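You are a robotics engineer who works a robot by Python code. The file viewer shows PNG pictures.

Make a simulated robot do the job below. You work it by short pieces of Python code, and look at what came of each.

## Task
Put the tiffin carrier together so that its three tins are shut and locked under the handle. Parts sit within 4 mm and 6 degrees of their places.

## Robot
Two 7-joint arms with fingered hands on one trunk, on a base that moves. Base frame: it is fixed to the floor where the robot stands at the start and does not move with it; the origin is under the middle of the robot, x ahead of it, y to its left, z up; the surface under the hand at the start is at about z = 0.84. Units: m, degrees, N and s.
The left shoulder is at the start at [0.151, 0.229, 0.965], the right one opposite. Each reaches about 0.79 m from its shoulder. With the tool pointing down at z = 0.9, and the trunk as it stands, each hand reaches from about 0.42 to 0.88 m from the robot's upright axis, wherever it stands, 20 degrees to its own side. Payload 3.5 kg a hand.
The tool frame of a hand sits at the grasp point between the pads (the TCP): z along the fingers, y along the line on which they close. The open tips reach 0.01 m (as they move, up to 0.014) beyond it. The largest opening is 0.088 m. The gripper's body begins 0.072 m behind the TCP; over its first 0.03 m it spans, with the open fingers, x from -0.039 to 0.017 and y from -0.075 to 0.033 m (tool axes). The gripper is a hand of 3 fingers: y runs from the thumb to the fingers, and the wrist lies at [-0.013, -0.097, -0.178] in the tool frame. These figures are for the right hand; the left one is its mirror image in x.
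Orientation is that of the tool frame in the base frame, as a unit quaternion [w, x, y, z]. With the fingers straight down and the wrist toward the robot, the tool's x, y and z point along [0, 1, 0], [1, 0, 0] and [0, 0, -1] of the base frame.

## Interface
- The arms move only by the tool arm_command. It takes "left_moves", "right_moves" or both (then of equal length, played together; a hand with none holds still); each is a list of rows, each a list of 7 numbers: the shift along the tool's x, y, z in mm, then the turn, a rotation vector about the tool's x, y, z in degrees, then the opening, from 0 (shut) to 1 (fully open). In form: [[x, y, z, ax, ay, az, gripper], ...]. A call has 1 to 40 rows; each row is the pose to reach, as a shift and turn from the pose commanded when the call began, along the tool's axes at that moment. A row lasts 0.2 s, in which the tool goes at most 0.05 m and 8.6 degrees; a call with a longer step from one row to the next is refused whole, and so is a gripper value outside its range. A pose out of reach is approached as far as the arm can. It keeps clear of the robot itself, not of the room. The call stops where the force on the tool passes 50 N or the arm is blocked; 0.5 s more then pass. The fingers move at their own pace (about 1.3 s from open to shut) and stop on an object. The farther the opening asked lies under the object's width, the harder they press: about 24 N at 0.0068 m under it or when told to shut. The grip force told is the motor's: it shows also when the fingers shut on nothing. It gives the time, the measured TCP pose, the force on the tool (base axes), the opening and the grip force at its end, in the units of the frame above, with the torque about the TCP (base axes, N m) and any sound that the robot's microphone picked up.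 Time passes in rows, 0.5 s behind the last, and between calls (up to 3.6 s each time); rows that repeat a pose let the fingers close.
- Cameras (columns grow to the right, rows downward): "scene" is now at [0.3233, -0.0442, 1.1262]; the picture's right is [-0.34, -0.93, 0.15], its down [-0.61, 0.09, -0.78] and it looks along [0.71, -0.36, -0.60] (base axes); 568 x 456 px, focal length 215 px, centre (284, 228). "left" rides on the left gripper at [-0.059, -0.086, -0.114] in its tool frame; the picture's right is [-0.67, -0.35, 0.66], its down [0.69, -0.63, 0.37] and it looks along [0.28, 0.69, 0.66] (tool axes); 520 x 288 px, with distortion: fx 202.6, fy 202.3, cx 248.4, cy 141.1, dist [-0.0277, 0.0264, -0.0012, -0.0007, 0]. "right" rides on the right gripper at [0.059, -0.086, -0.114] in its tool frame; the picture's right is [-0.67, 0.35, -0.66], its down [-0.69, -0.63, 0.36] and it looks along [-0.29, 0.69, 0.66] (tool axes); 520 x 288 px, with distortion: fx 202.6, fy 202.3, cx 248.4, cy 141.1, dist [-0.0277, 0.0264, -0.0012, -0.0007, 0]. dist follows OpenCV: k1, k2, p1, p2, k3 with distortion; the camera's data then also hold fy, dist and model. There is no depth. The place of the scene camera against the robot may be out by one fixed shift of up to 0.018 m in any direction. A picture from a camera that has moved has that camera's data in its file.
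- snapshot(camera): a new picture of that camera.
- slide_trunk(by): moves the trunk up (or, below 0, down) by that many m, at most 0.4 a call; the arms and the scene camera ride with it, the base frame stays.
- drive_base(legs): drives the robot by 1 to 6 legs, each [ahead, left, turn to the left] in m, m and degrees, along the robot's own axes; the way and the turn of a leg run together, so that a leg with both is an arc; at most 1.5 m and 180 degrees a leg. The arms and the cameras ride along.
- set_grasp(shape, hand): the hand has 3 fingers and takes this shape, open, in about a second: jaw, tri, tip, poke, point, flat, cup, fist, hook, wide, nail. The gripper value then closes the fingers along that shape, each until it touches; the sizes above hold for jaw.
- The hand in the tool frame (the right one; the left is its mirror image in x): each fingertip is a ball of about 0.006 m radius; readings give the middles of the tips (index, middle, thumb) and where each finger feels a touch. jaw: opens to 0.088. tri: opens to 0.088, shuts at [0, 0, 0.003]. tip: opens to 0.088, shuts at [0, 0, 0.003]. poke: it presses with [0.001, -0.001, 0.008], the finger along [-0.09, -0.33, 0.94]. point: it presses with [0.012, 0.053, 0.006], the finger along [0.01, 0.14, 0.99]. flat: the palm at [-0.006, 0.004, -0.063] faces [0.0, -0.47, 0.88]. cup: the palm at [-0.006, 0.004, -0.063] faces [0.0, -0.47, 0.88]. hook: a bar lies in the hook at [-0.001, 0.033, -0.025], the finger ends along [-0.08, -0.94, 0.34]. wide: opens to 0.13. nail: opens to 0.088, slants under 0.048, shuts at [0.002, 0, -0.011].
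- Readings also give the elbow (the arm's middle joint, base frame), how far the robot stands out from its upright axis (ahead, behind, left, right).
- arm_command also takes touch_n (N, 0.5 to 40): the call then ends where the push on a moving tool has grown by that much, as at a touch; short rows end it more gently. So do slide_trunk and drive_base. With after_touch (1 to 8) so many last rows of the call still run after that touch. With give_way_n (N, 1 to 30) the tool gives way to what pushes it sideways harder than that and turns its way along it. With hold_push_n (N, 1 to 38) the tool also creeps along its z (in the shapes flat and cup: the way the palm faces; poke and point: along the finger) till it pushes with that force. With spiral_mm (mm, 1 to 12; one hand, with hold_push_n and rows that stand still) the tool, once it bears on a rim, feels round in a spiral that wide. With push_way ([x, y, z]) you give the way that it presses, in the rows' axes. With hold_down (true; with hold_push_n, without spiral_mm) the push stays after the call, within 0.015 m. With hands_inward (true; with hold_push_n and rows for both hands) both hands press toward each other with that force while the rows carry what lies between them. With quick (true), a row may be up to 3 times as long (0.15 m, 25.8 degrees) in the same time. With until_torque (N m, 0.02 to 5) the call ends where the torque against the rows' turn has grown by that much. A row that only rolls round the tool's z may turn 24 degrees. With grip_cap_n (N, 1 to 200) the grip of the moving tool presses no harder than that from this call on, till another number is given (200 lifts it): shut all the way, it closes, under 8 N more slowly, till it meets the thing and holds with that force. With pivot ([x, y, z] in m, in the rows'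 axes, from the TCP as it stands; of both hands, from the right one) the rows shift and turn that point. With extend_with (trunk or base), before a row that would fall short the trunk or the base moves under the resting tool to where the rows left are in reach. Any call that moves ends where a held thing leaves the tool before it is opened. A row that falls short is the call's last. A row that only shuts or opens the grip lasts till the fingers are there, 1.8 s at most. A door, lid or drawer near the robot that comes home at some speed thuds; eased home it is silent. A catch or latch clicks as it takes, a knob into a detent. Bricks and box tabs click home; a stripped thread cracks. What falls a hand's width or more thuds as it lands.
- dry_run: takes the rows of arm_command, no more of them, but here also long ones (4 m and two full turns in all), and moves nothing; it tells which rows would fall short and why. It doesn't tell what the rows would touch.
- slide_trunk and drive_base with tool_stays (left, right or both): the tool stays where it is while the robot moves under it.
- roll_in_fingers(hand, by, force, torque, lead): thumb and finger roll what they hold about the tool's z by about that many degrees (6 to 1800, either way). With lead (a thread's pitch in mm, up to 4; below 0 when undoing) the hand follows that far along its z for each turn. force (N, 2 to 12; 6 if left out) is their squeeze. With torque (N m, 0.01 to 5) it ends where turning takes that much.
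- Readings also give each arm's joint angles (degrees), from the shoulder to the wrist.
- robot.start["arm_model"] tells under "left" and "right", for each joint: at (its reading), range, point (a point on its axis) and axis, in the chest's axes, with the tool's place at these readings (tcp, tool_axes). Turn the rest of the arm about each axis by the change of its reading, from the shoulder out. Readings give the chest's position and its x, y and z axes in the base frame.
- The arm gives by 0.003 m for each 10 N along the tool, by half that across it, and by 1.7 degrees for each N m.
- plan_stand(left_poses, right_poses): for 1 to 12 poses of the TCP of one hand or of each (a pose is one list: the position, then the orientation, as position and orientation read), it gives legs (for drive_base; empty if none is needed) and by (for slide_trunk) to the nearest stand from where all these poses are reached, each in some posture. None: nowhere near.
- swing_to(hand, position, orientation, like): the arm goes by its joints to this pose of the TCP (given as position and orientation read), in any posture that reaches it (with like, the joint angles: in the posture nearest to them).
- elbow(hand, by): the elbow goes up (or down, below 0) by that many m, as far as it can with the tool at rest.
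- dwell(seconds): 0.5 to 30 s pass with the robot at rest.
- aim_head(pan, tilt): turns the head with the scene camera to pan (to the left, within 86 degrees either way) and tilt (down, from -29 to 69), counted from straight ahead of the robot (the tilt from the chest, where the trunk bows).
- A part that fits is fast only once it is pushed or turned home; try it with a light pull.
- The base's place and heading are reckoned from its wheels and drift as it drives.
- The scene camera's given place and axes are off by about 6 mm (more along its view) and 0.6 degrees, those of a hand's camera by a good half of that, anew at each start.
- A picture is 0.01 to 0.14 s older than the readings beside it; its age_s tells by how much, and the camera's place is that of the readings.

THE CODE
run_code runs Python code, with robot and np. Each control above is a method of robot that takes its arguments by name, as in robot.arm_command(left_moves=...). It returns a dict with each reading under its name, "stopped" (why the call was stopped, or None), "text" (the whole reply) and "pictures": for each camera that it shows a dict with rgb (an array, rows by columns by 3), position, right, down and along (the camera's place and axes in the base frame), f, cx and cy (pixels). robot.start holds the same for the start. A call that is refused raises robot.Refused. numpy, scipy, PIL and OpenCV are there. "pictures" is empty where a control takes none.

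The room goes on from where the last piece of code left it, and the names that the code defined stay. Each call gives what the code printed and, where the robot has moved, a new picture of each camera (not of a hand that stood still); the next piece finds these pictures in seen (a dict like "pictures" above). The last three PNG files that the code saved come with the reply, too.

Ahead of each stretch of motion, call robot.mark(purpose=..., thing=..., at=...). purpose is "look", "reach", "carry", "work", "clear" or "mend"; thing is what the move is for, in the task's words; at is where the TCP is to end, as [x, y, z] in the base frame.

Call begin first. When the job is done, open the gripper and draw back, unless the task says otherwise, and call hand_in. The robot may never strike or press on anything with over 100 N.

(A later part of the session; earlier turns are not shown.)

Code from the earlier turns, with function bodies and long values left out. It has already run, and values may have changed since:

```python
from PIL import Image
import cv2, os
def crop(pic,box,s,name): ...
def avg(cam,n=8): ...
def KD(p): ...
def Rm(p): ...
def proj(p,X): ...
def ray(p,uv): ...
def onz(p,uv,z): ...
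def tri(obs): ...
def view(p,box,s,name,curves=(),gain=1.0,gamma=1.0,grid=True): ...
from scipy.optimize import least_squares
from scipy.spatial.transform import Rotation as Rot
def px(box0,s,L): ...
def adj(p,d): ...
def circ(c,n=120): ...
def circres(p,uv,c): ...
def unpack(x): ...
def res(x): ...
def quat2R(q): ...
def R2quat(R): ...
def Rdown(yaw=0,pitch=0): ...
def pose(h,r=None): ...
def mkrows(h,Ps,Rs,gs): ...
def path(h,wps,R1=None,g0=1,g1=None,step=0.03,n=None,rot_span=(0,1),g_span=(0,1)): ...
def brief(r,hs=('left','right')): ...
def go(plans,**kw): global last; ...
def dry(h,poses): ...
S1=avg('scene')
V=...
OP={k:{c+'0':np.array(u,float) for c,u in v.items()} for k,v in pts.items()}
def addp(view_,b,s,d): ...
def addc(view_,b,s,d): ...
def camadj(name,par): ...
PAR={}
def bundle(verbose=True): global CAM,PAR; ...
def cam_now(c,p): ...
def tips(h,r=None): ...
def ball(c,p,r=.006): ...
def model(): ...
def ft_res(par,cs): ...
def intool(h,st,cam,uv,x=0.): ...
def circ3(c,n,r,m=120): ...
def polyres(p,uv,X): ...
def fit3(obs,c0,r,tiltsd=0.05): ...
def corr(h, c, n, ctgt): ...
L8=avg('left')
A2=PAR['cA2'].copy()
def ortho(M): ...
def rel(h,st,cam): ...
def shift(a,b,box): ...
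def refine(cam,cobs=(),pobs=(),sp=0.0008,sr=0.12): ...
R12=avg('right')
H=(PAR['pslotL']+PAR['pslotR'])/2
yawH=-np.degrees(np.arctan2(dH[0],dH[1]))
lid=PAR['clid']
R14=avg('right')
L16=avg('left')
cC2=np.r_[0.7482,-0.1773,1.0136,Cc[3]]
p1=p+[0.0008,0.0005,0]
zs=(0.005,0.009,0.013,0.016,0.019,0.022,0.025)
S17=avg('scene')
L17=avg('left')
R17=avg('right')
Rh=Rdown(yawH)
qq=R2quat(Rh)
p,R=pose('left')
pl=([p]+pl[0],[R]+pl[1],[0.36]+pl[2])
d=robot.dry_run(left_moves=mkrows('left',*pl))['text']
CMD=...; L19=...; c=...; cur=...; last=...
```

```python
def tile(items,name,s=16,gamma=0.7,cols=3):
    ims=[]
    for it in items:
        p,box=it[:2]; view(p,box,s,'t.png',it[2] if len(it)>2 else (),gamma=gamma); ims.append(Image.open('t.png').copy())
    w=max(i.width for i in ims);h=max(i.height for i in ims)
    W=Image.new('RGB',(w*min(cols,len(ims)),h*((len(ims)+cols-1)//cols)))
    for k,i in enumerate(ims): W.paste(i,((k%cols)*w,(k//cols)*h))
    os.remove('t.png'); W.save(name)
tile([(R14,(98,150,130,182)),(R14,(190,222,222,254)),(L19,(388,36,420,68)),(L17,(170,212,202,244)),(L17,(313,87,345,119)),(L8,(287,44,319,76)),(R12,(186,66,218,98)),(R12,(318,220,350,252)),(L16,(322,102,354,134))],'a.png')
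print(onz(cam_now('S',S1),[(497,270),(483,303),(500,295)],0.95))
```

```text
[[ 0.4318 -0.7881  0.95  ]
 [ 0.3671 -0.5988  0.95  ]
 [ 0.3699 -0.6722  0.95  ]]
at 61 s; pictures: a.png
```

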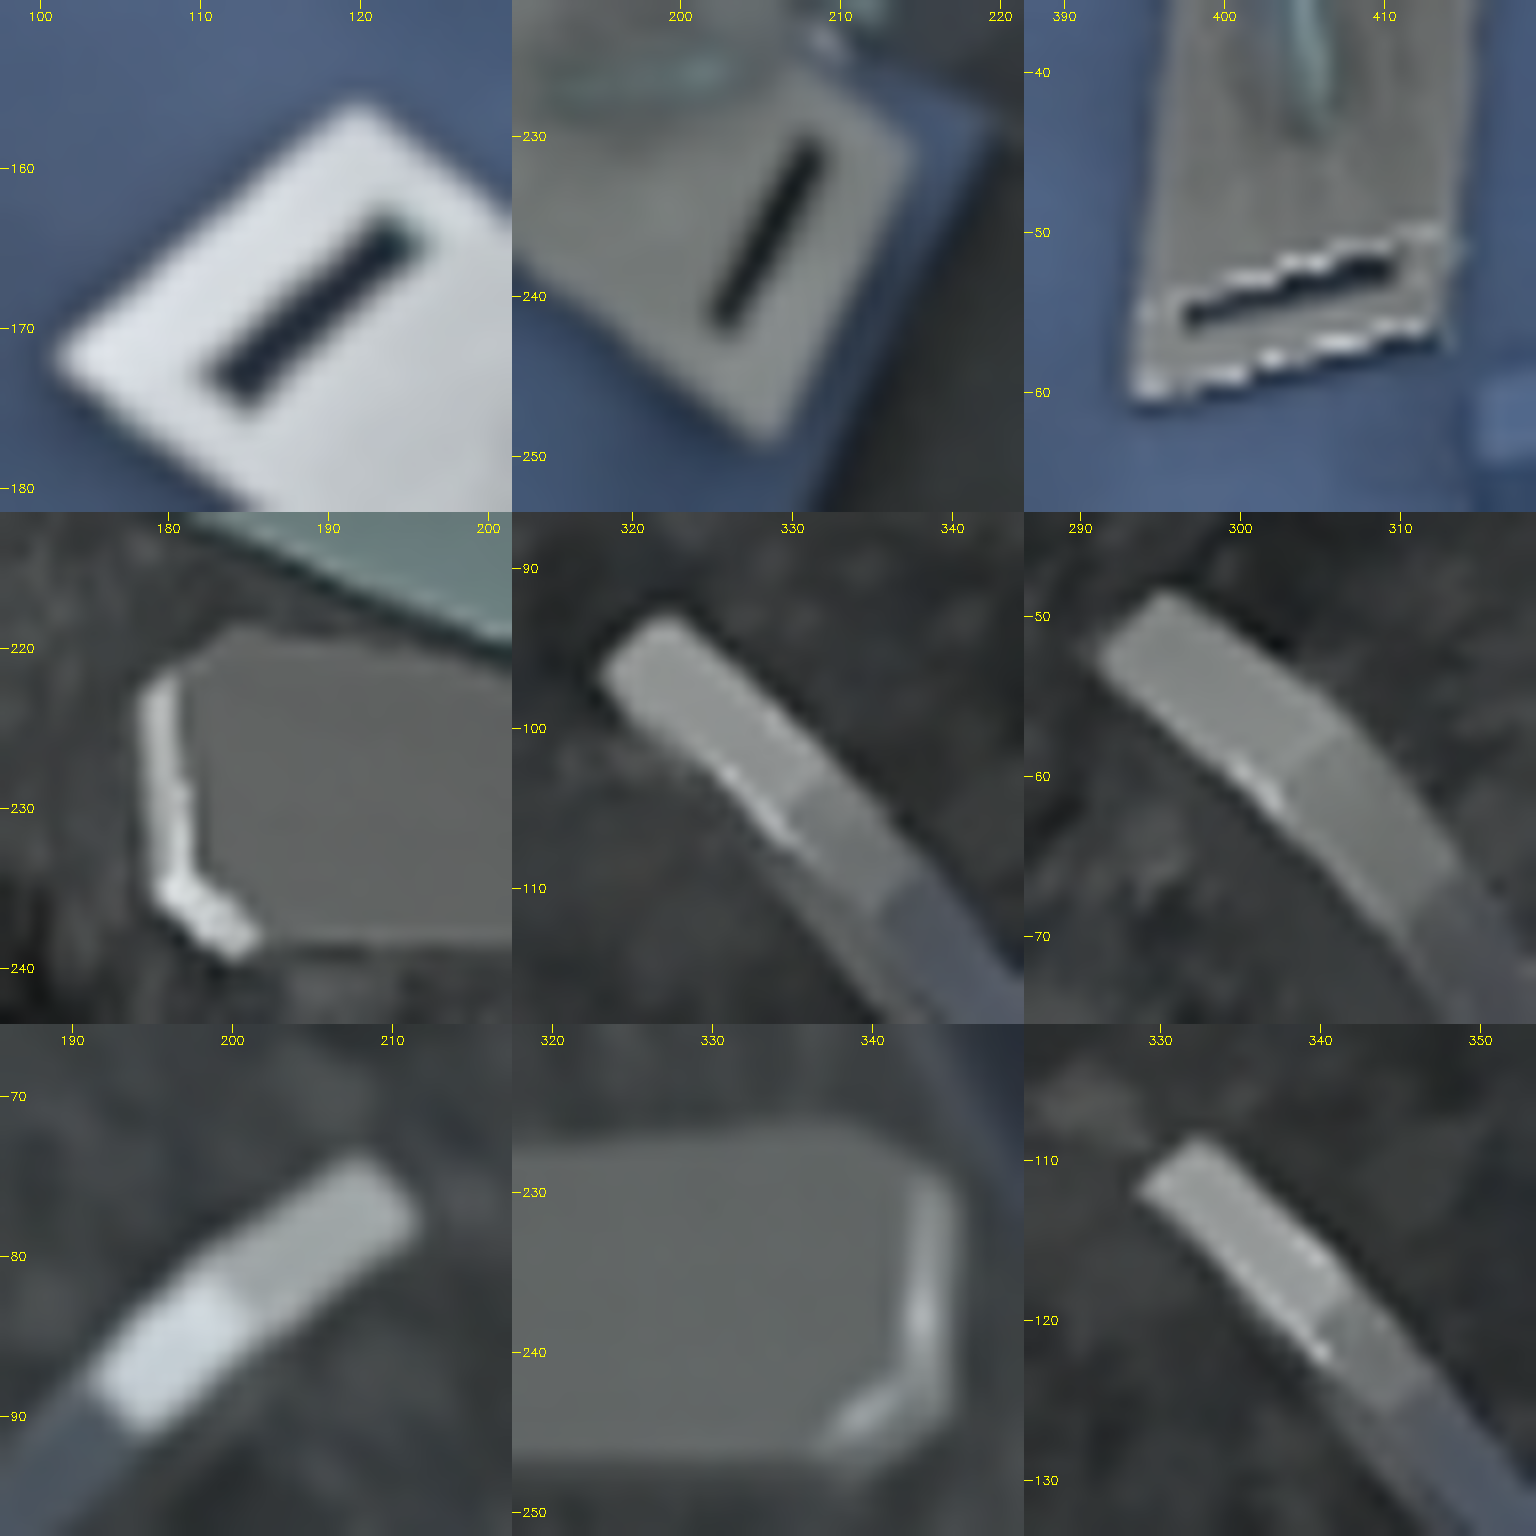

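```python
V.update(L17=('L',L17,1),L16=('L',L16,1),R12=('R',R12,1),R14=('R',R14,1))
OP['tipL'].update(L17=np.array([179.9,228.6]),R12=np.array([205.1,79.0]))
OP['tipR'].update(L17=np.array([325.6,99.4]),R12=np.array([343.6,236.25]),L16=np.array([335.4,114.7]),L8=np.array([298.9,54.5]))
OP['slotL']['R14']=np.array([117.25,168.9]);OP['slotR']['R14']=np.array([205.4,236.25])
bundle()
zt=PAR['ptipL'][2]; zs_=PAR['pslotL'][2]
print('uprights',np.linalg.norm(PAR['ptipL']-PAR['ptipR']),'slots',np.linalg.norm(PAR['pslotL']-PAR['pslotR']))
T=lambda o,b,L:px(b,16,[(x-o[0],y-o[1]) for x,y in L])
X=onz(CAM['L8'],T((1024,512),(287,44),[(1097,655),(1165,590),(1350,725),(1290,790)]),zt);print(X,np.linalg.norm(X-np.roll(X,1,0),axis=1))
X=onz(CAM['R14'],T((0,0),(98,150),[(385,208),(432,245),(248,415),(198,375)]),zs_);print(X,np.linalg.norm(X-np.roll(X,1,0),axis=1))
X=onz(CAM['R14'],np.array([(119.9,155.6),(100.6,171.9),(205.5,249.75),(215,230.75)]),zs_);print(X,np.linalg.norm(X-np.roll(X,1,0),axis=1))
# upright width from its face in L17
d=PAR['ptipL']-PAR['ptipR'];d/=np.linalg.norm(d);c_=CAM['L17'];rr=ray(c_,T((0,512),(170,212),[(235,625),(262,938),(178,678),(195,880)]))
X=c_['position']+rr*(((PAR['ptipL']-0.0015*d-c_['position'])@d)/(rr@d))[:,None];print(X)
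```

```text
cost 109.98447626733812 544 worst [('tipL', 'L2', 1.41), ('clid', 'L2', 1.13), ('blkR', 'R0', 0.77), ('tipR', 'L2', 0.73), ('cB', 'L3', 0.72), ('matNR', 'R0', 0.71)]
mS [-0.0003  0.0003 -0.0062 -0.0075  0.0122  0.0034] +- [0.0035 0.003  0.0028 0.0027 0.0029 0.0019]
mR [ 0.0018 -0.0002 -0.0031 -0.0046  0.0013 -0.0007] +- [0.0005 0.0006 0.0011 0.002  0.0018 0.0017]
mL [-0.0013 -0.001   0.0057 -0.002  -0.0012  0.0052] +- [0.0005 0.0006 0.0011 0.0019 0.0018 0.0017]
shift [-0.0052  0.0076 -0.0073] +- [0.0027 0.0035 0.0029]
drift [ 0.0039 -0.0021 -0.0002] +- [0.0008 0.0007 0.002 ]
pknob [ 0.6414 -0.0251  0.8745] +- [0.0011 0.0006 0.0014]
pslotL [ 0.64   -0.2428  0.8545] +- [0.0011 0.0006 0.0014]
pslotR [ 0.6316 -0.3829  0.8545] +- [0.0011 0.0008 0.0014]
ptipL [ 0.753  -0.106   1.0475] +- [0.0011 0.0005 0.0009]
ptipR [ 0.7444 -0.2468  1.0476] +- [0.001  0.0004 0.0008]
pmatNL [0.5884 0.0634 0.849 ] +- [0.0015 0.001  0.0017]
pmatNR [ 0.5605 -0.3955  0.8491] +- [0.0014 0.0015 0.0018]
pblkL [ 0.5858 -0.1263  0.8613] +- [0.001  0.0006 0.0013]
pblkR [ 0.5804 -0.2156  0.8614] +- [0.0011 0.0008 0.0014]
pmatFR [ 0.829  -0.4125  0.8489] +- [0.0018 0.0013 0.0018]
pmatFL [0.8558 0.0486 0.849 ] +- [0.002  0.0013 0.0018]
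cA [ 0.7747 -0.0196  0.9073  0.0543] +- [0.0011 0.0005 0.0011 0.0002]
cB [ 0.7479 -0.1765  0.9074  0.0593] +- [0.001  0.0004 0.001  0.0002]
cC [ 0.7654 -0.3326  0.907   0.0496] +- [0.001  0.0005 0.001  0.0002]
clid [ 0.6418 -0.0251  0.8571  0.0514] +- [0.001  0.0005 0.0011 0.0002]
cA2 [ 0.7488 -0.1767  0.9603  0.0543] +- [0.001  0.0004 0.0009 0.0002]
uprights 0.14097592477816087 slots 0.14037098706396423
[[ 0.75   -0.2459  1.0475]
 [ 0.7498 -0.2483  1.0475]
 [ 0.7394 -0.2477  1.0475]
 [ 0.7393 -0.2456  1.0475]] [0.0107 0.0025 0.0104 0.0022]
[[ 0.6486 -0.2413  0.8545]
 [ 0.6483 -0.2454  0.8545]
 [ 0.6315 -0.2446  0.8545]
 [ 0.6319 -0.2404  0.8545]] [0.0167 0.0041 0.0168 0.0042]
[[ 0.6541 -0.2345  0.8545]
 [ 0.6276 -0.2329  0.8545]
 [ 0.6178 -0.3913  0.8545]
 [ 0.6447 -0.3927  0.8545]] [0.1585 0.0265 0.1586 0.027 ]
[[ 0.7606 -0.108   1.0436]
 [ 0.7444 -0.107   1.0438]
 [ 0.7573 -0.1078  1.0472]
 [ 0.747  -0.1072  1.0472]]
at 61 s; pictures: none, as the robot has not moved
```

```python
H=(PAR['pslotL']+PAR['pslotR'])/2; dH=PAR['pslotL']-PAR['pslotR']; yawH=-np.degrees(np.arctan2(dH[0],dH[1])); Rh=Rdown(yawH); print(H,yawH)
CMD={h:pose(h) for h in('left','right')}
ht=np.array([H[0],H[1]+0.001,0.897])
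robot.mark(purpose='reach',thing='handle',at=list(ht))
pr=path('right',[[ht[0],ht[1],0.925]],Rh,g0=0.36,g1=0.3,step=0.022)
d=robot.dry_run(right_moves=mkrows('right',pr[0]+[ht],pr[1]+[Rh],pr[2]+[.3]))['text']; print(d)
if d.startswith('every'):
    r=go({'right':pr})
    S20=avg('scene');R20=avg('right');L20=avg('left');st20=last
    cr=cam_now('R',R20)
    view(cr,(90,90,330,288),6,'a.png',[np.array([PAR['pslotL'],PAR['pslotR']])]+[(ball(t,cr),(0,255,0)) for t in tips('right')],gamma=0.7)
```

```text
[ 0.6358 -0.3128  0.8545] -3.44190980127849
every row is in reach
right fingertips at the last pose, as now bent (base frame): [[0.666, -0.309, 0.893], [0.665, -0.323, 0.893], [0.607, -0.31, 0.894]]
t 62.3 stopped: None
   right_position: [0.6368, -0.3122, 0.9237]
   right_orientation: [-0.001, 0.728, 0.686, -0.002]
   right_contact_force: [0.3, -0.1, 0.3]
   right_ft_torque: [0.0, -0.02, -0.01]
   right_finger_gap: 0.0386
   right_grasp_force: 0.1
   right_shape: wide
   right_fingertips: [[0.0056, 0.0253, 0.0031], [-0.0088, 0.0257, 0.0029], [-0.0003, -0.0256, 0.002]]
   right_joint angles: [50.3, 60.6, -12.7, 137.3, 106.2, -138.8, 114.0]
   right_elbow: [0.4423, -0.5426, 0.951]
   right joints allow a turn about the tool's z of: [40.0, -120.0]
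   trunk travel left (down, up): [-0.144, 0.31]
   robot x, y, heading: [0.1697, -0.079, 0.3]
   chest position: [0.2202, -0.0774, 1.0604]
   head pan, tilt: [-13.9, 36.1]
at 62 s; pictures: scene, right, a.png
```

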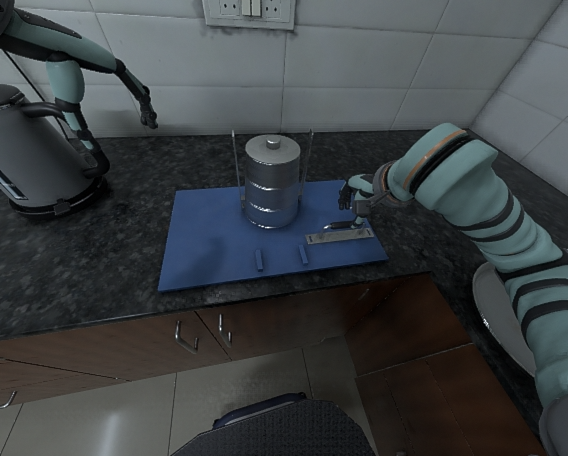

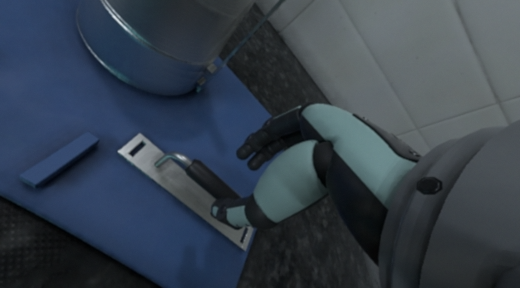

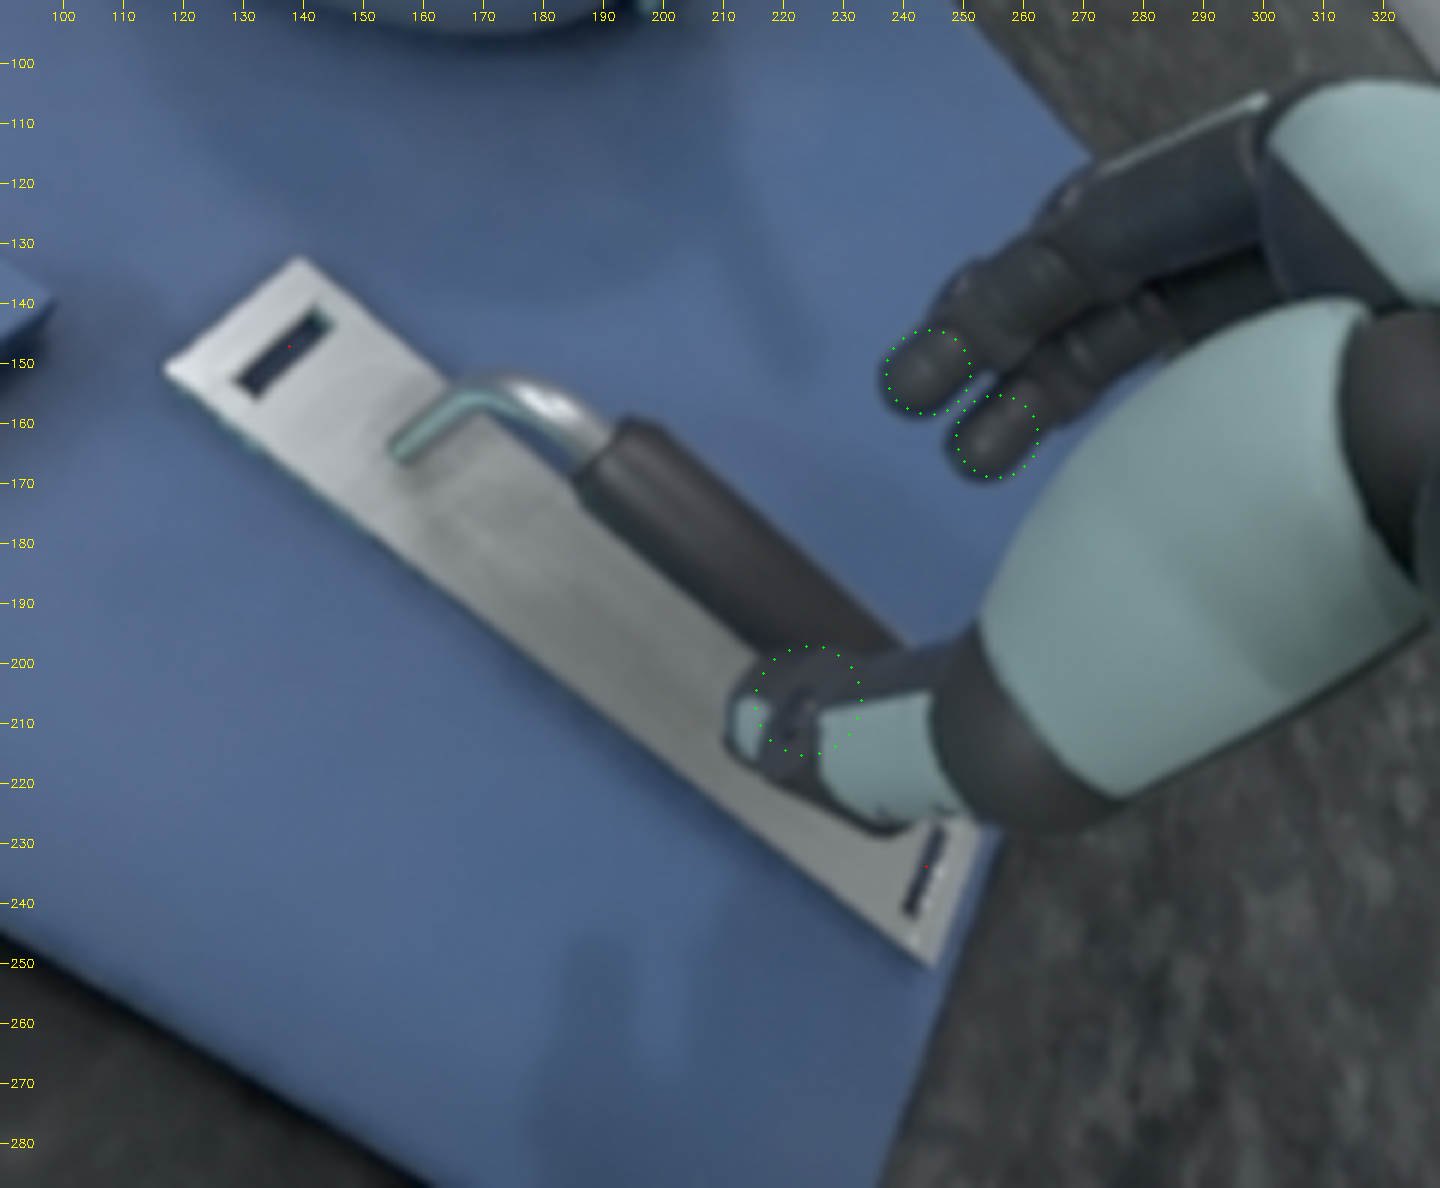

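```python
cr=refine(cam_now('R',R20),[],[(PAR['pslotL'],px((90,90),6,[(284,354)])[0])])
ax=dH/np.linalg.norm(dH); nv=np.cross(ax,[0,0,1])
def edge_dist(uv,z):
    d=ray(cr,uv); o=cr['position']-np.r_[H[:2],z]; n=np.cross(d,ax); n/=np.linalg.norm(n,axis=1)[:,None]; return n@o
up=px((90,90),6,[(700,460),(880,613)]); lo=px((90,90),6,[(600,520),(740,641)])
s=least_squares(lambda x:np.r_[np.abs(edge_dist(up,x[0]))-x[1],np.abs(edge_dist(lo,x[0]))-x[1]]*1000,[.894,.007],x_scale=.001); print('sleeve z, r',s.x,s.fun)
robot.mark(purpose='reach',thing='handle',at=list(ht))
r=robot.elbow(hand='right',by=0.10); last=r; brief(r,('right',))
```

```text
refine [ 0.0004 -0.0006  0.0002  0.0008  0.0006  0.0004] cost 0.8
sleeve z, r [0.8936 0.0077] [-0.3809  0.3792 -0.1571  0.1588]
t 63.5 stopped: None
   right_position: [0.6367, -0.3121, 0.9236]
   right_orientation: [-0.001, 0.728, 0.686, -0.002]
   right_contact_force: [-0.6, -0.1, -0.4]
   right_ft_torque: [-0.01, 0.03, -0.03]
   right_finger_gap: 0.0386
   right_grasp_force: 0.0
   right_shape: wide
   right_fingertips: [[0.0056, 0.0253, 0.0031], [-0.0088, 0.0257, 0.0029], [-0.0003, -0.0256, 0.002]]
   right_joint angles: [62.4, 80.0, -33.1, 137.9, 96.4, -108.7, 107.7]
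   right_elbow: [0.4237, -0.5795, 1.0502]
   trunk travel left (down, up): [-0.144, 0.31]
   robot x, y, heading: [0.1696, -0.079, 0.3]
   chest position: [0.2192, -0.0782, 1.0625]
   head pan, tilt: [-13.9, 36.1]
at 63 s; pictures: scene
```

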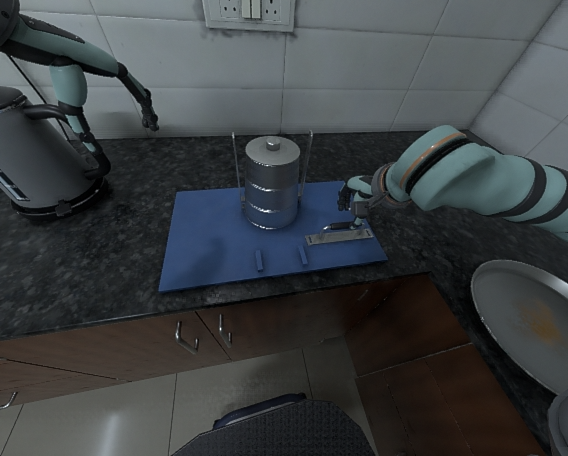

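```python
CMD['right']=pose('right')
ht=np.array([0.6357,-0.3118,0.8958])
robot.mark(purpose='reach',thing='handle',at=list(ht))
Ps,Rs,gs=path('right',[ht],Rh,g0=0.3,g1=0.24,n=3)
Ps+=[Ps[-1]]*3;Rs+=[Rh]*3;gs+=[0.0]*3
d=robot.dry_run(right_moves=mkrows('right',Ps,Rs,gs))['text']; print(d)
if d.startswith('every'):
    r=go({'right':(Ps,Rs,gs)},grip_cap_n=30)
    if len(r.get('right_touch',[]))==3 and 0.008<r['right_finger_gap']<0.018:
        robot.mark(purpose='carry',thing='handle',at=[0.749,-0.176,1.079])
        r=go({'right':path('right',[ht+[0,0,0.03]],Rh,g0=0.,n=4)})
    S21=avg('scene');R21=avg('right');L21=avg('left');st21=last
    cr=cam_now('R',R21)
    view(cr,(90,90,330,288),6,'a.png',[np.array([PAR['pslotL'],PAR['pslotR']])+[0,0,.03]],gamma=0.7)
```

```text
every row is in reach
right fingertips at the last pose, as now bent (base frame): [[0.661, -0.308, 0.893], [0.66, -0.322, 0.893], [0.61, -0.31, 0.894]]
t 66.3 stopped: None
   right_position: [0.6353, -0.3117, 0.8957]
   right_orientation: [-0.001, 0.727, 0.686, 0.004]
   right_contact_force: [0.1, 0.2, -1.3]
   right_mean force: [0.07, 0.17, -0.03]
   right_ft_torque: [-0.03, 0.0, -0.03]
   right_finger_gap: 0.0086
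   right_grasp_force: 23.4
   right_shape: wide
   right_fingertips: [[0.0055, 0.0098, 0.0025], [-0.0102, 0.0098, 0.0025], [-0.0017, -0.0124, 0.0018]]
   right_touch: [[0.005, 0.0055, 0.0031], [-0.01, 0.0067, 0.0013], [-0.0007, -0.0095, 0.0012]]
   right_joint angles: [57.1, 78.7, -33.8, 138.8, 88.9, -105.6, 107.1]
   right_elbow: [0.4182, -0.5829, 1.033]
   right joints allow a turn about the tool's z of: [40.0, -130.0]
   trunk travel left (down, up): [-0.144, 0.31]
   robot x, y, heading: [0.1697, -0.079, 0.3]
   chest position: [0.2195, -0.0783, 1.0625]
   head pan, tilt: [-13.9, 36.1]
t 67.4 stopped: None
   right_position: [0.6364, -0.3105, 0.9246]
   right_orientation: [0.0, 0.727, 0.686, 0.003]
   right_contact_force: [-0.1, -0.6, -0.9]
   right_ft_torque: [0.02, 0.0, 0.01]
   right_finger_gap: 0.0085
   right_grasp_force: 24.2
   right_shape: wide
   right_fingertips: [[0.0048, 0.008, 0.0028], [-0.0102, 0.0098, 0.0025], [-0.0011, -0.0126, 0.0016]]
   right_touch: [[0.0051, 0.006, 0.0022], [-0.0099, 0.0056, 0.0012], [-0.0014, -0.0094, 0.0012]]
   right_joint angles: [62.2, 80.6, -33.0, 138.3, 95.8, -107.6, 107.7]
   right_elbow: [0.4168, -0.5764, 1.0551]
   right joints allow a turn about the tool's z of: [40.0, -120.0]
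   trunk travel left (down, up): [-0.144, 0.31]
   robot x, y, heading: [0.1697, -0.079, 0.3]
   chest position: [0.2195, -0.0782, 1.0625]
   head pan, tilt: [-13.9, 36.1]
at 67 s; pictures: scene, right, a.png
```

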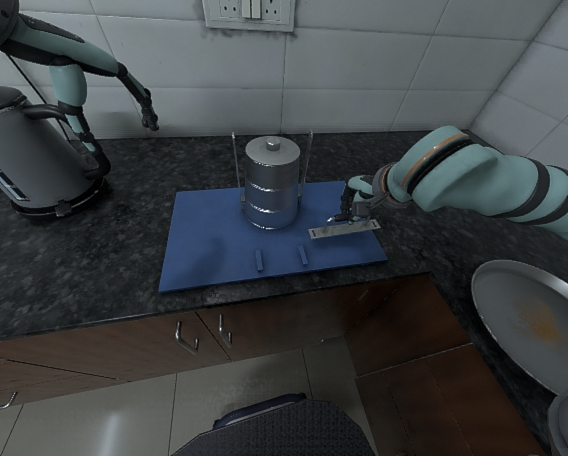

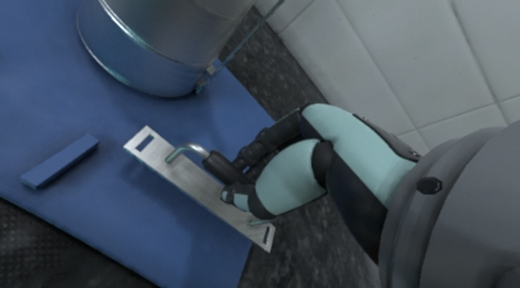

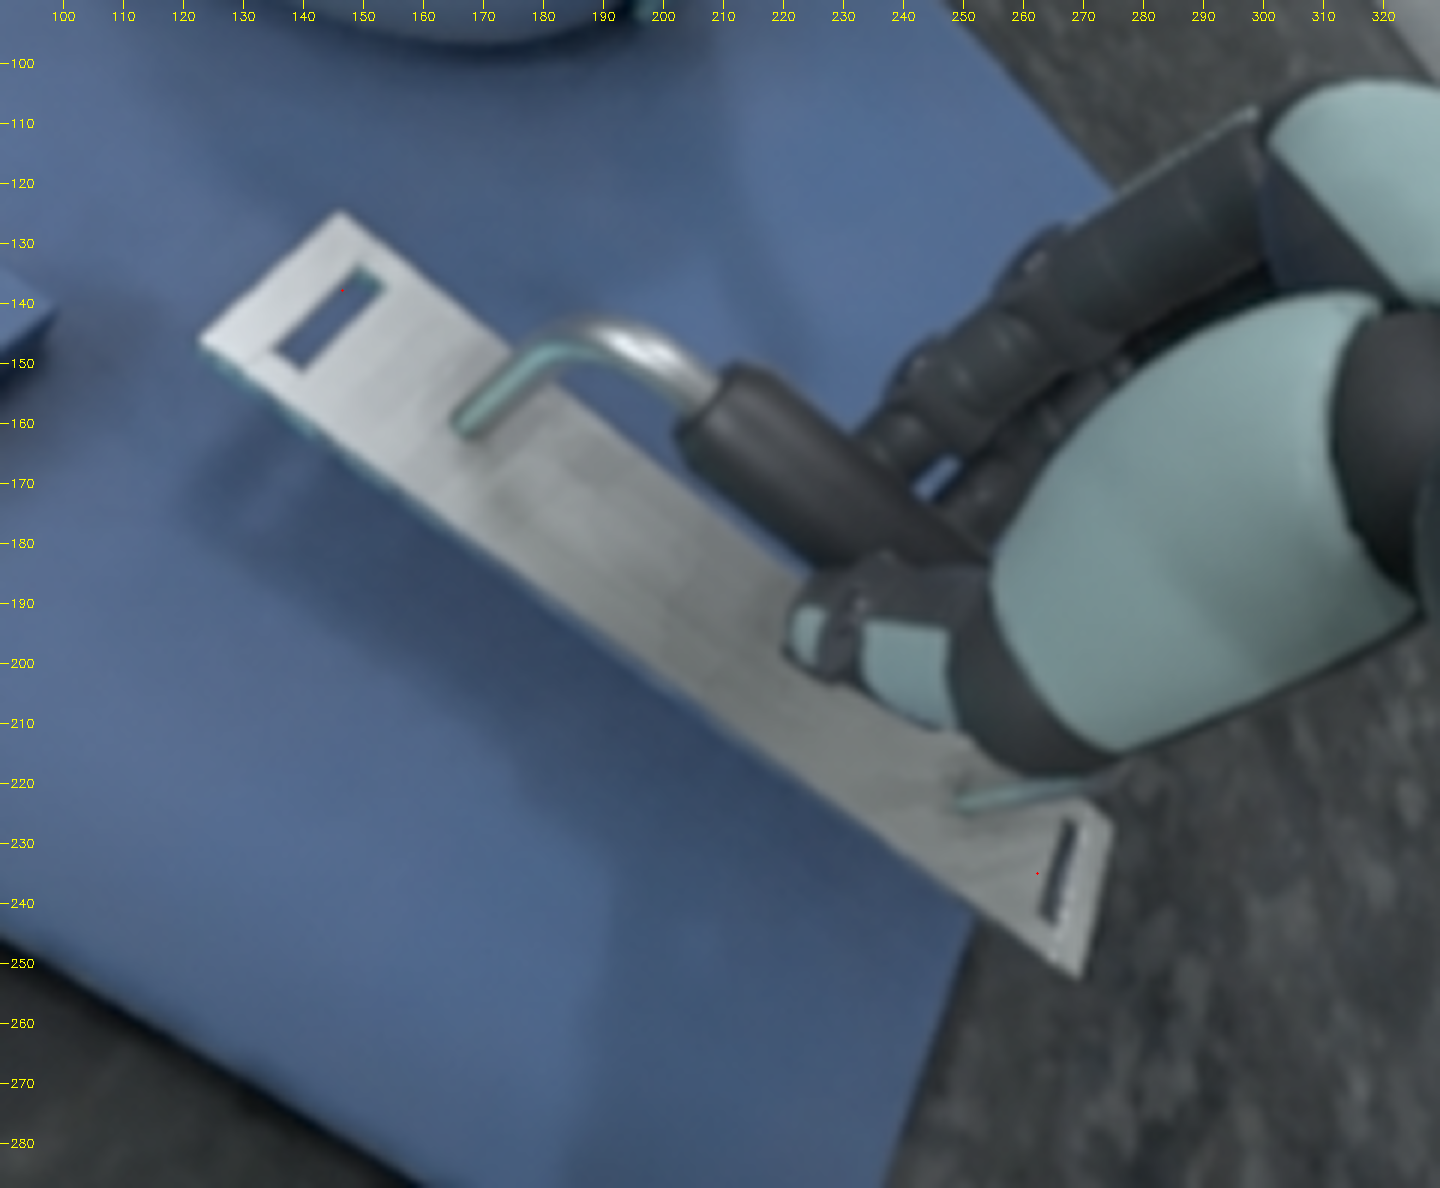

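```python
tile([(R21,(118,120,158,160)),(R21,(246,216,286,256)),(S21,(300,214,340,254)),(S21,(350,206,390,246)),(L21,(375,15,415,55))],'a.png',s=13)
```

```text
at 67 s; pictures: a.png
```

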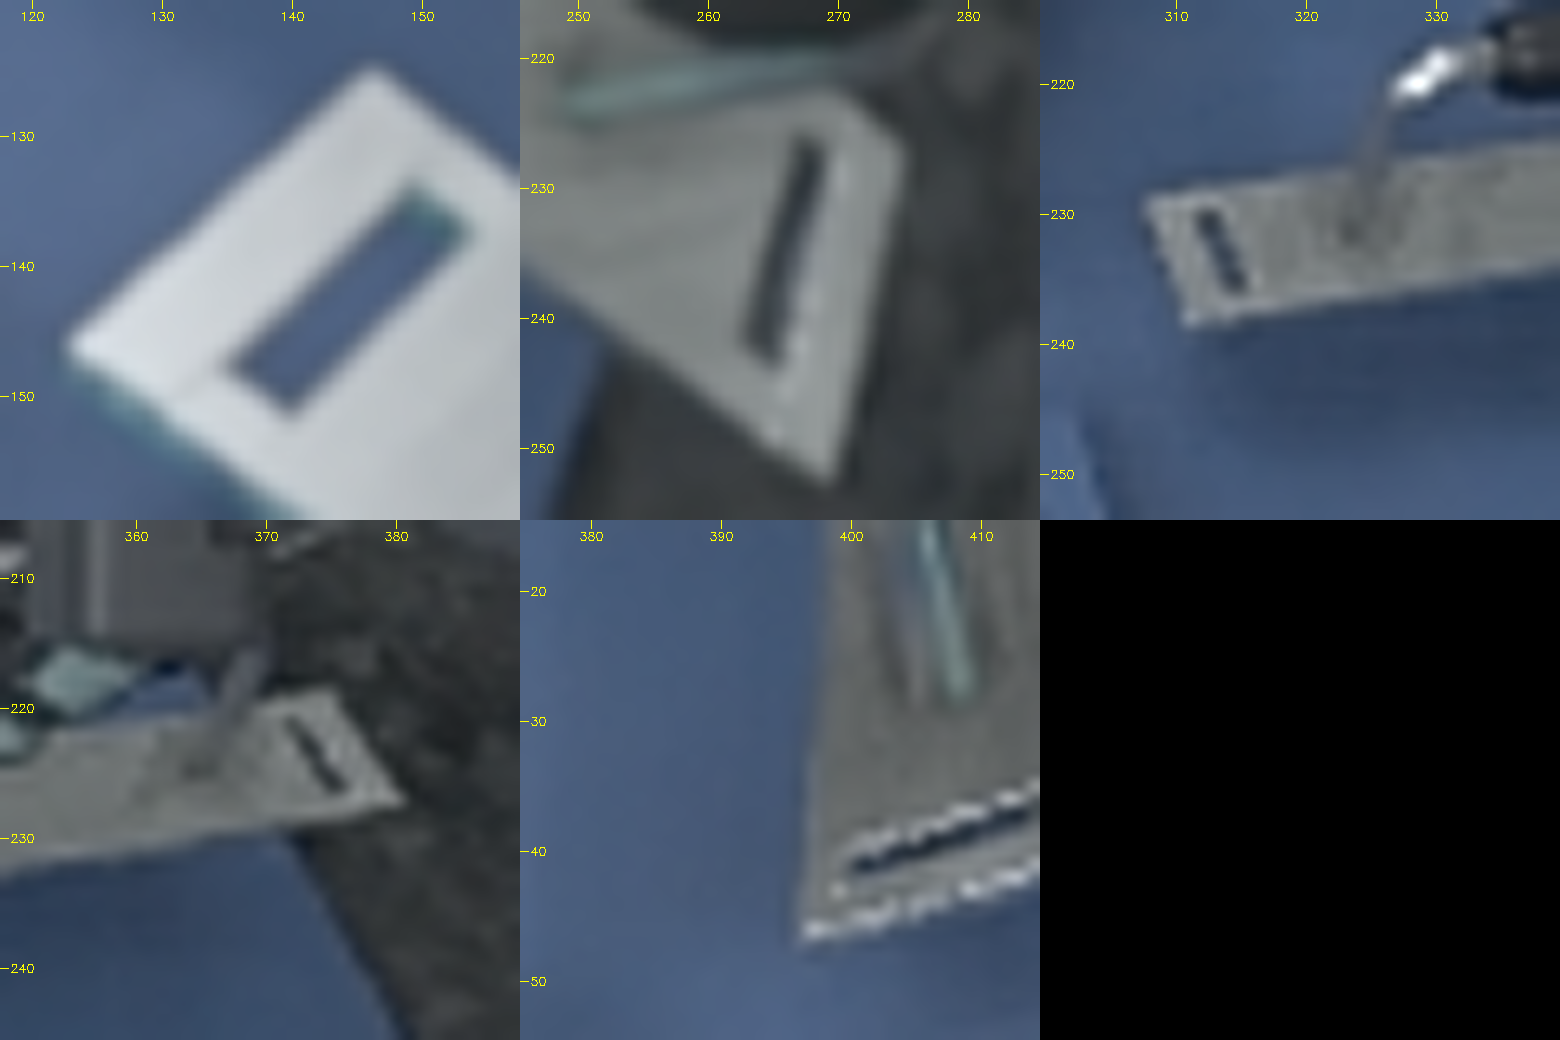

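```python
HL,HW,SU,SW,SL=0.0795,0.0134,0.0703,0.0021,0.0085
HM=dict(LF=(HW,HL,0),LN=(-HW,HL,0),RN=(-HW,-HL,0),RF=(HW,-HL,0),lof=(SL,SU+SW,0),lif=(SL,SU-SW,0),lin=(-SL,SU-SW,0),lon=(-SL,SU+SW,0),rif=(SL,-SU+SW,0),rin=(-SL,-SU+SW,0),l=(0,SU,0),r=(0,-SU,0))
def hpts(x,keys): return x[:3]+np.array([HM[k] for k in keys])@Rot.from_rotvec(x[3:6]).as_matrix().T
def hfit(obs,x0):
    f=lambda x:np.concatenate([((proj(c,hpts(x,list(o)))-np.array(list(o.values())))/sg).ravel() for c,o,sg in obs])
    s=least_squares(f,x0,x_scale=.001); sd=np.sqrt(np.diag(np.linalg.inv(s.jac.T@s.jac)))
    print('handle',s.x[:3],np.degrees(s.x[3:]),'rms',round(np.sqrt(np.mean(s.fun**2)),2),'sd',sd[:3],np.degrees(sd[3:])); return s.x
def pick(o,b,s,**kw): return {k:px(b,s,[(v[0]-o[0],v[1]-o[1])])[0] for k,v in kw.items()}
def outline(x):
    out=[]
    def rect(v0,v1,u0,u1,n=25):
        t=np.linspace(0,1,n)[:,None]; c=np.array([(v0,u0,0),(v1,u0,0),(v1,u1,0),(v0,u1,0)])
        return np.concatenate([c[i]+(c[(i+1)%4]-c[i])*t for i in range(4)])
    P=np.r_[rect(-HW,HW,-HL,HL,30),rect(-SL,SL,SU-SW,SU+SW,6),rect(-SL,SL,-SU-SW,-SU+SW,6)]
    return x[:3]+P@Rot.from_rotvec(x[3:6]).as_matrix().T
oR={**pick((0,0),(118,120),13,LF=(373,62),LN=(62,346),lof=(413,179),lif=(475,229),lin=(292,423),lon=(222,368)),**pick((520,0),(246,216),13,RN=(833,490),RF=(908,147),rif=(798,127),rin=(740,345))}
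oS={**pick((1040,0),(300,214),13,LF=(1141,198),LN=(1188,326),l=(1222,251)),**pick((0,520),(350,206),13,RF=(330,688),RN=(408,804),r=(317,755))}
oL=pick((520,520),(375,15),13,LF=(800,938))
x0=np.r_[H+[0,0,.03],0,0,np.radians(yawH)]
cr=cam_now('R',R21)
xh=hfit([(cr,oR,.4)],x0); hfit([(cam_now('S',S21),oS,.4)],x0); xh2=hfit([(cr,oR,.4),(cam_now('S',S21),oS,.7),(cam_now('L',L21),oL,1.)],x0)
U=(PAR['ptipL']+PAR['ptipR'])/2; dU=PAR['ptipL']-PAR['ptipR']; yawU=-np.arctan2(dU[0],dU[1]); print(U,np.degrees(yawU))
def hgoal(xh,z,yaw=None,c=None):
    p,R=CMD['right']; D=Rot.from_rotvec([0,0,yawU if yaw is None else yaw]).as_matrix()@Rot.from_rotvec(xh[3:]).as_matrix().T
    c=U if c is None else c
    return np.r_[c[:2],z]+D@(p-xh[:3]),D@R
CMD['right']=pose('right')
t,Rt=hgoal(xh,U[2]+0.012); print(t,np.degrees(Rot.from_matrix(Rt@CMD['right'][1].T).as_rotvec()))
wp=[[0.64,-0.305,1.02],[0.66,-0.275,1.10],[0.70,-0.225,1.128],[0.738,-0.186,1.122],t]
pr=path('right',wp,Rt,g0=0,step=0.032)
for P in pr[0]: print(np.round(P,3),'plate bottom',round(P[2]-0.047,3),'dx to upright',round(0.7444-0.008-(P[0]+0.018),3))
print(robot.dry_run(right_moves=mkrows('right',*pr))['text'])
```

```text
handle [ 0.6343 -0.3144  0.8866] [-0.9651  1.3692 -1.1907] rms 0.66 sd [0.0004 0.0002 0.0008] [0.6972 1.0666 0.3573]
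handle [ 0.6319 -0.3139  0.8868] [-1.657   1.1783 -1.4788] rms 0.24 sd [0.0048 0.0037 0.0067] [1.9097 2.6526 1.3719]
handle [ 0.6343 -0.3144  0.8864] [-1.1518  1.2654 -1.2925] rms 0.77 sd [0.0003 0.0001 0.0005] [0.4298 1.001  0.2258]
[ 0.7487 -0.1764  1.0476] -3.4790437897025943
[ 0.7501 -0.1731  1.0976] [ 0.9231 -1.3979 -2.2881]
[ 0.636 -0.31   0.935] plate bottom 0.888 dx to upright 0.082
[ 0.637 -0.31   0.95 ] plate bottom 0.903 dx to upright 0.082
[ 0.637 -0.309  0.97 ] plate bottom 0.923 dx to upright 0.081
[ 0.638 -0.308  0.993] plate bottom 0.946 dx to upright 0.08
[ 0.64  -0.305  1.02 ] plate bottom 0.973 dx to upright 0.078
[ 0.644 -0.299  1.048] plate bottom 1.001 dx to upright 0.075
[ 0.65  -0.289  1.076] plate bottom 1.029 dx to upright 0.068
[ 0.661 -0.274  1.101] plate bottom 1.054 dx to upright 0.058
[ 0.676 -0.254  1.118] plate bottom 1.071 dx to upright 0.042
[ 0.694 -0.232  1.127] plate bottom 1.08 dx to upright 0.025
[ 0.712 -0.212  1.127] plate bottom 1.08 dx to upright 0.007
[ 0.728 -0.196  1.125] plate bottom 1.078 dx to upright -0.01
[ 0.741 -0.183  1.119] plate bottom 1.072 dx to upright -0.023
[ 0.747 -0.176  1.107] plate bottom 1.06 dx to upright -0.029
[ 0.75  -0.173  1.098] plate bottom 1.051 dx to upright -0.032
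every row is in reach
right fingertips at the last pose, as now bent (base frame): [[0.758, -0.17, 1.096], [0.759, -0.185, 1.096], [0.737, -0.174, 1.096]]
at 67 s; pictures: scene
```

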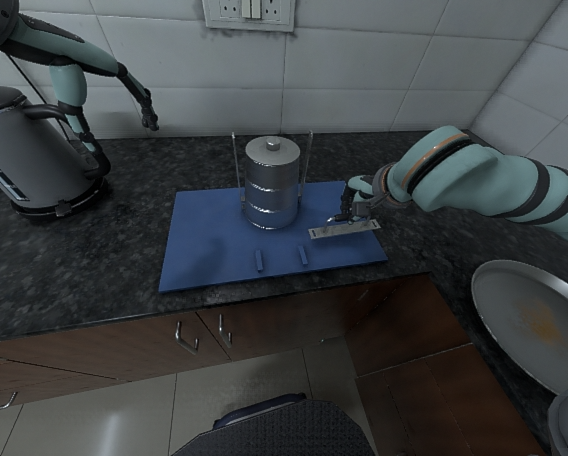

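```python
p0_,R0_=CMD['right']; relp=(xh[:3]-p0_)@R0_; relR=R0_.T@Rot.from_rotvec(xh[3:]).as_matrix()
def hpred():
    p,R=pose('right'); return np.r_[p+R@relp,Rot.from_matrix(R@relR).as_rotvec()]
r=go({'right':pr})
S22=avg('scene');R22=avg('right',16);L22=avg('left');st22=last
xp=hpred(); TP=np.array([PAR['ptipL'],PAR['ptipR']])
view(cam_now('R',R22),(90,90,330,288),6,'a.png',[(TP,(0,255,0))],gamma=0.7)
view(cam_now('S',S22),(215,85,335,185),12,'b.png',[outline(xp),(TP,(0,255,0))],gamma=0.7)
view(cam_now('L',L22),(220,0,350,110),10,'c.png',[outline(xp),(TP,(0,255,0))],gamma=0.7)
```

```text
t 71.1 stopped: None
   right_position: [0.7497, -0.1734, 1.0979]
   right_orientation: [0.001, 0.741, 0.671, 0.016]
   right_contact_force: [0.2, -0.5, -0.1]
   right_ft_torque: [-0.01, -0.01, 0.0]
   right_finger_gap: 0.0083
   right_grasp_force: 24.0
   right_shape: wide
   right_fingertips: [[0.0048, 0.008, 0.0028], [-0.0099, 0.0099, 0.0025], [-0.0004, -0.0114, 0.0017]]
   right_touch: [[0.0047, 0.0061, 0.0021], [-0.0093, 0.0062, 0.0009], [-0.0002, -0.0083, 0.0007]]
   right_joint angles: [108.4, 50.4, -49.5, 95.8, 114.4, -131.0, 115.2]
   right_elbow: [0.5546, -0.4194, 1.145]
   right joints allow a turn about the tool's z of: [70.0, -110.0]
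   trunk travel left (down, up): [-0.144, 0.31]
   robot x, y, heading: [0.1697, -0.079, 0.3]
   chest position: [0.221, -0.0765, 1.0604]
   head pan, tilt: [-13.9, 36.1]
at 71 s; pictures: scene, right, a.png, b.png, c.png
```

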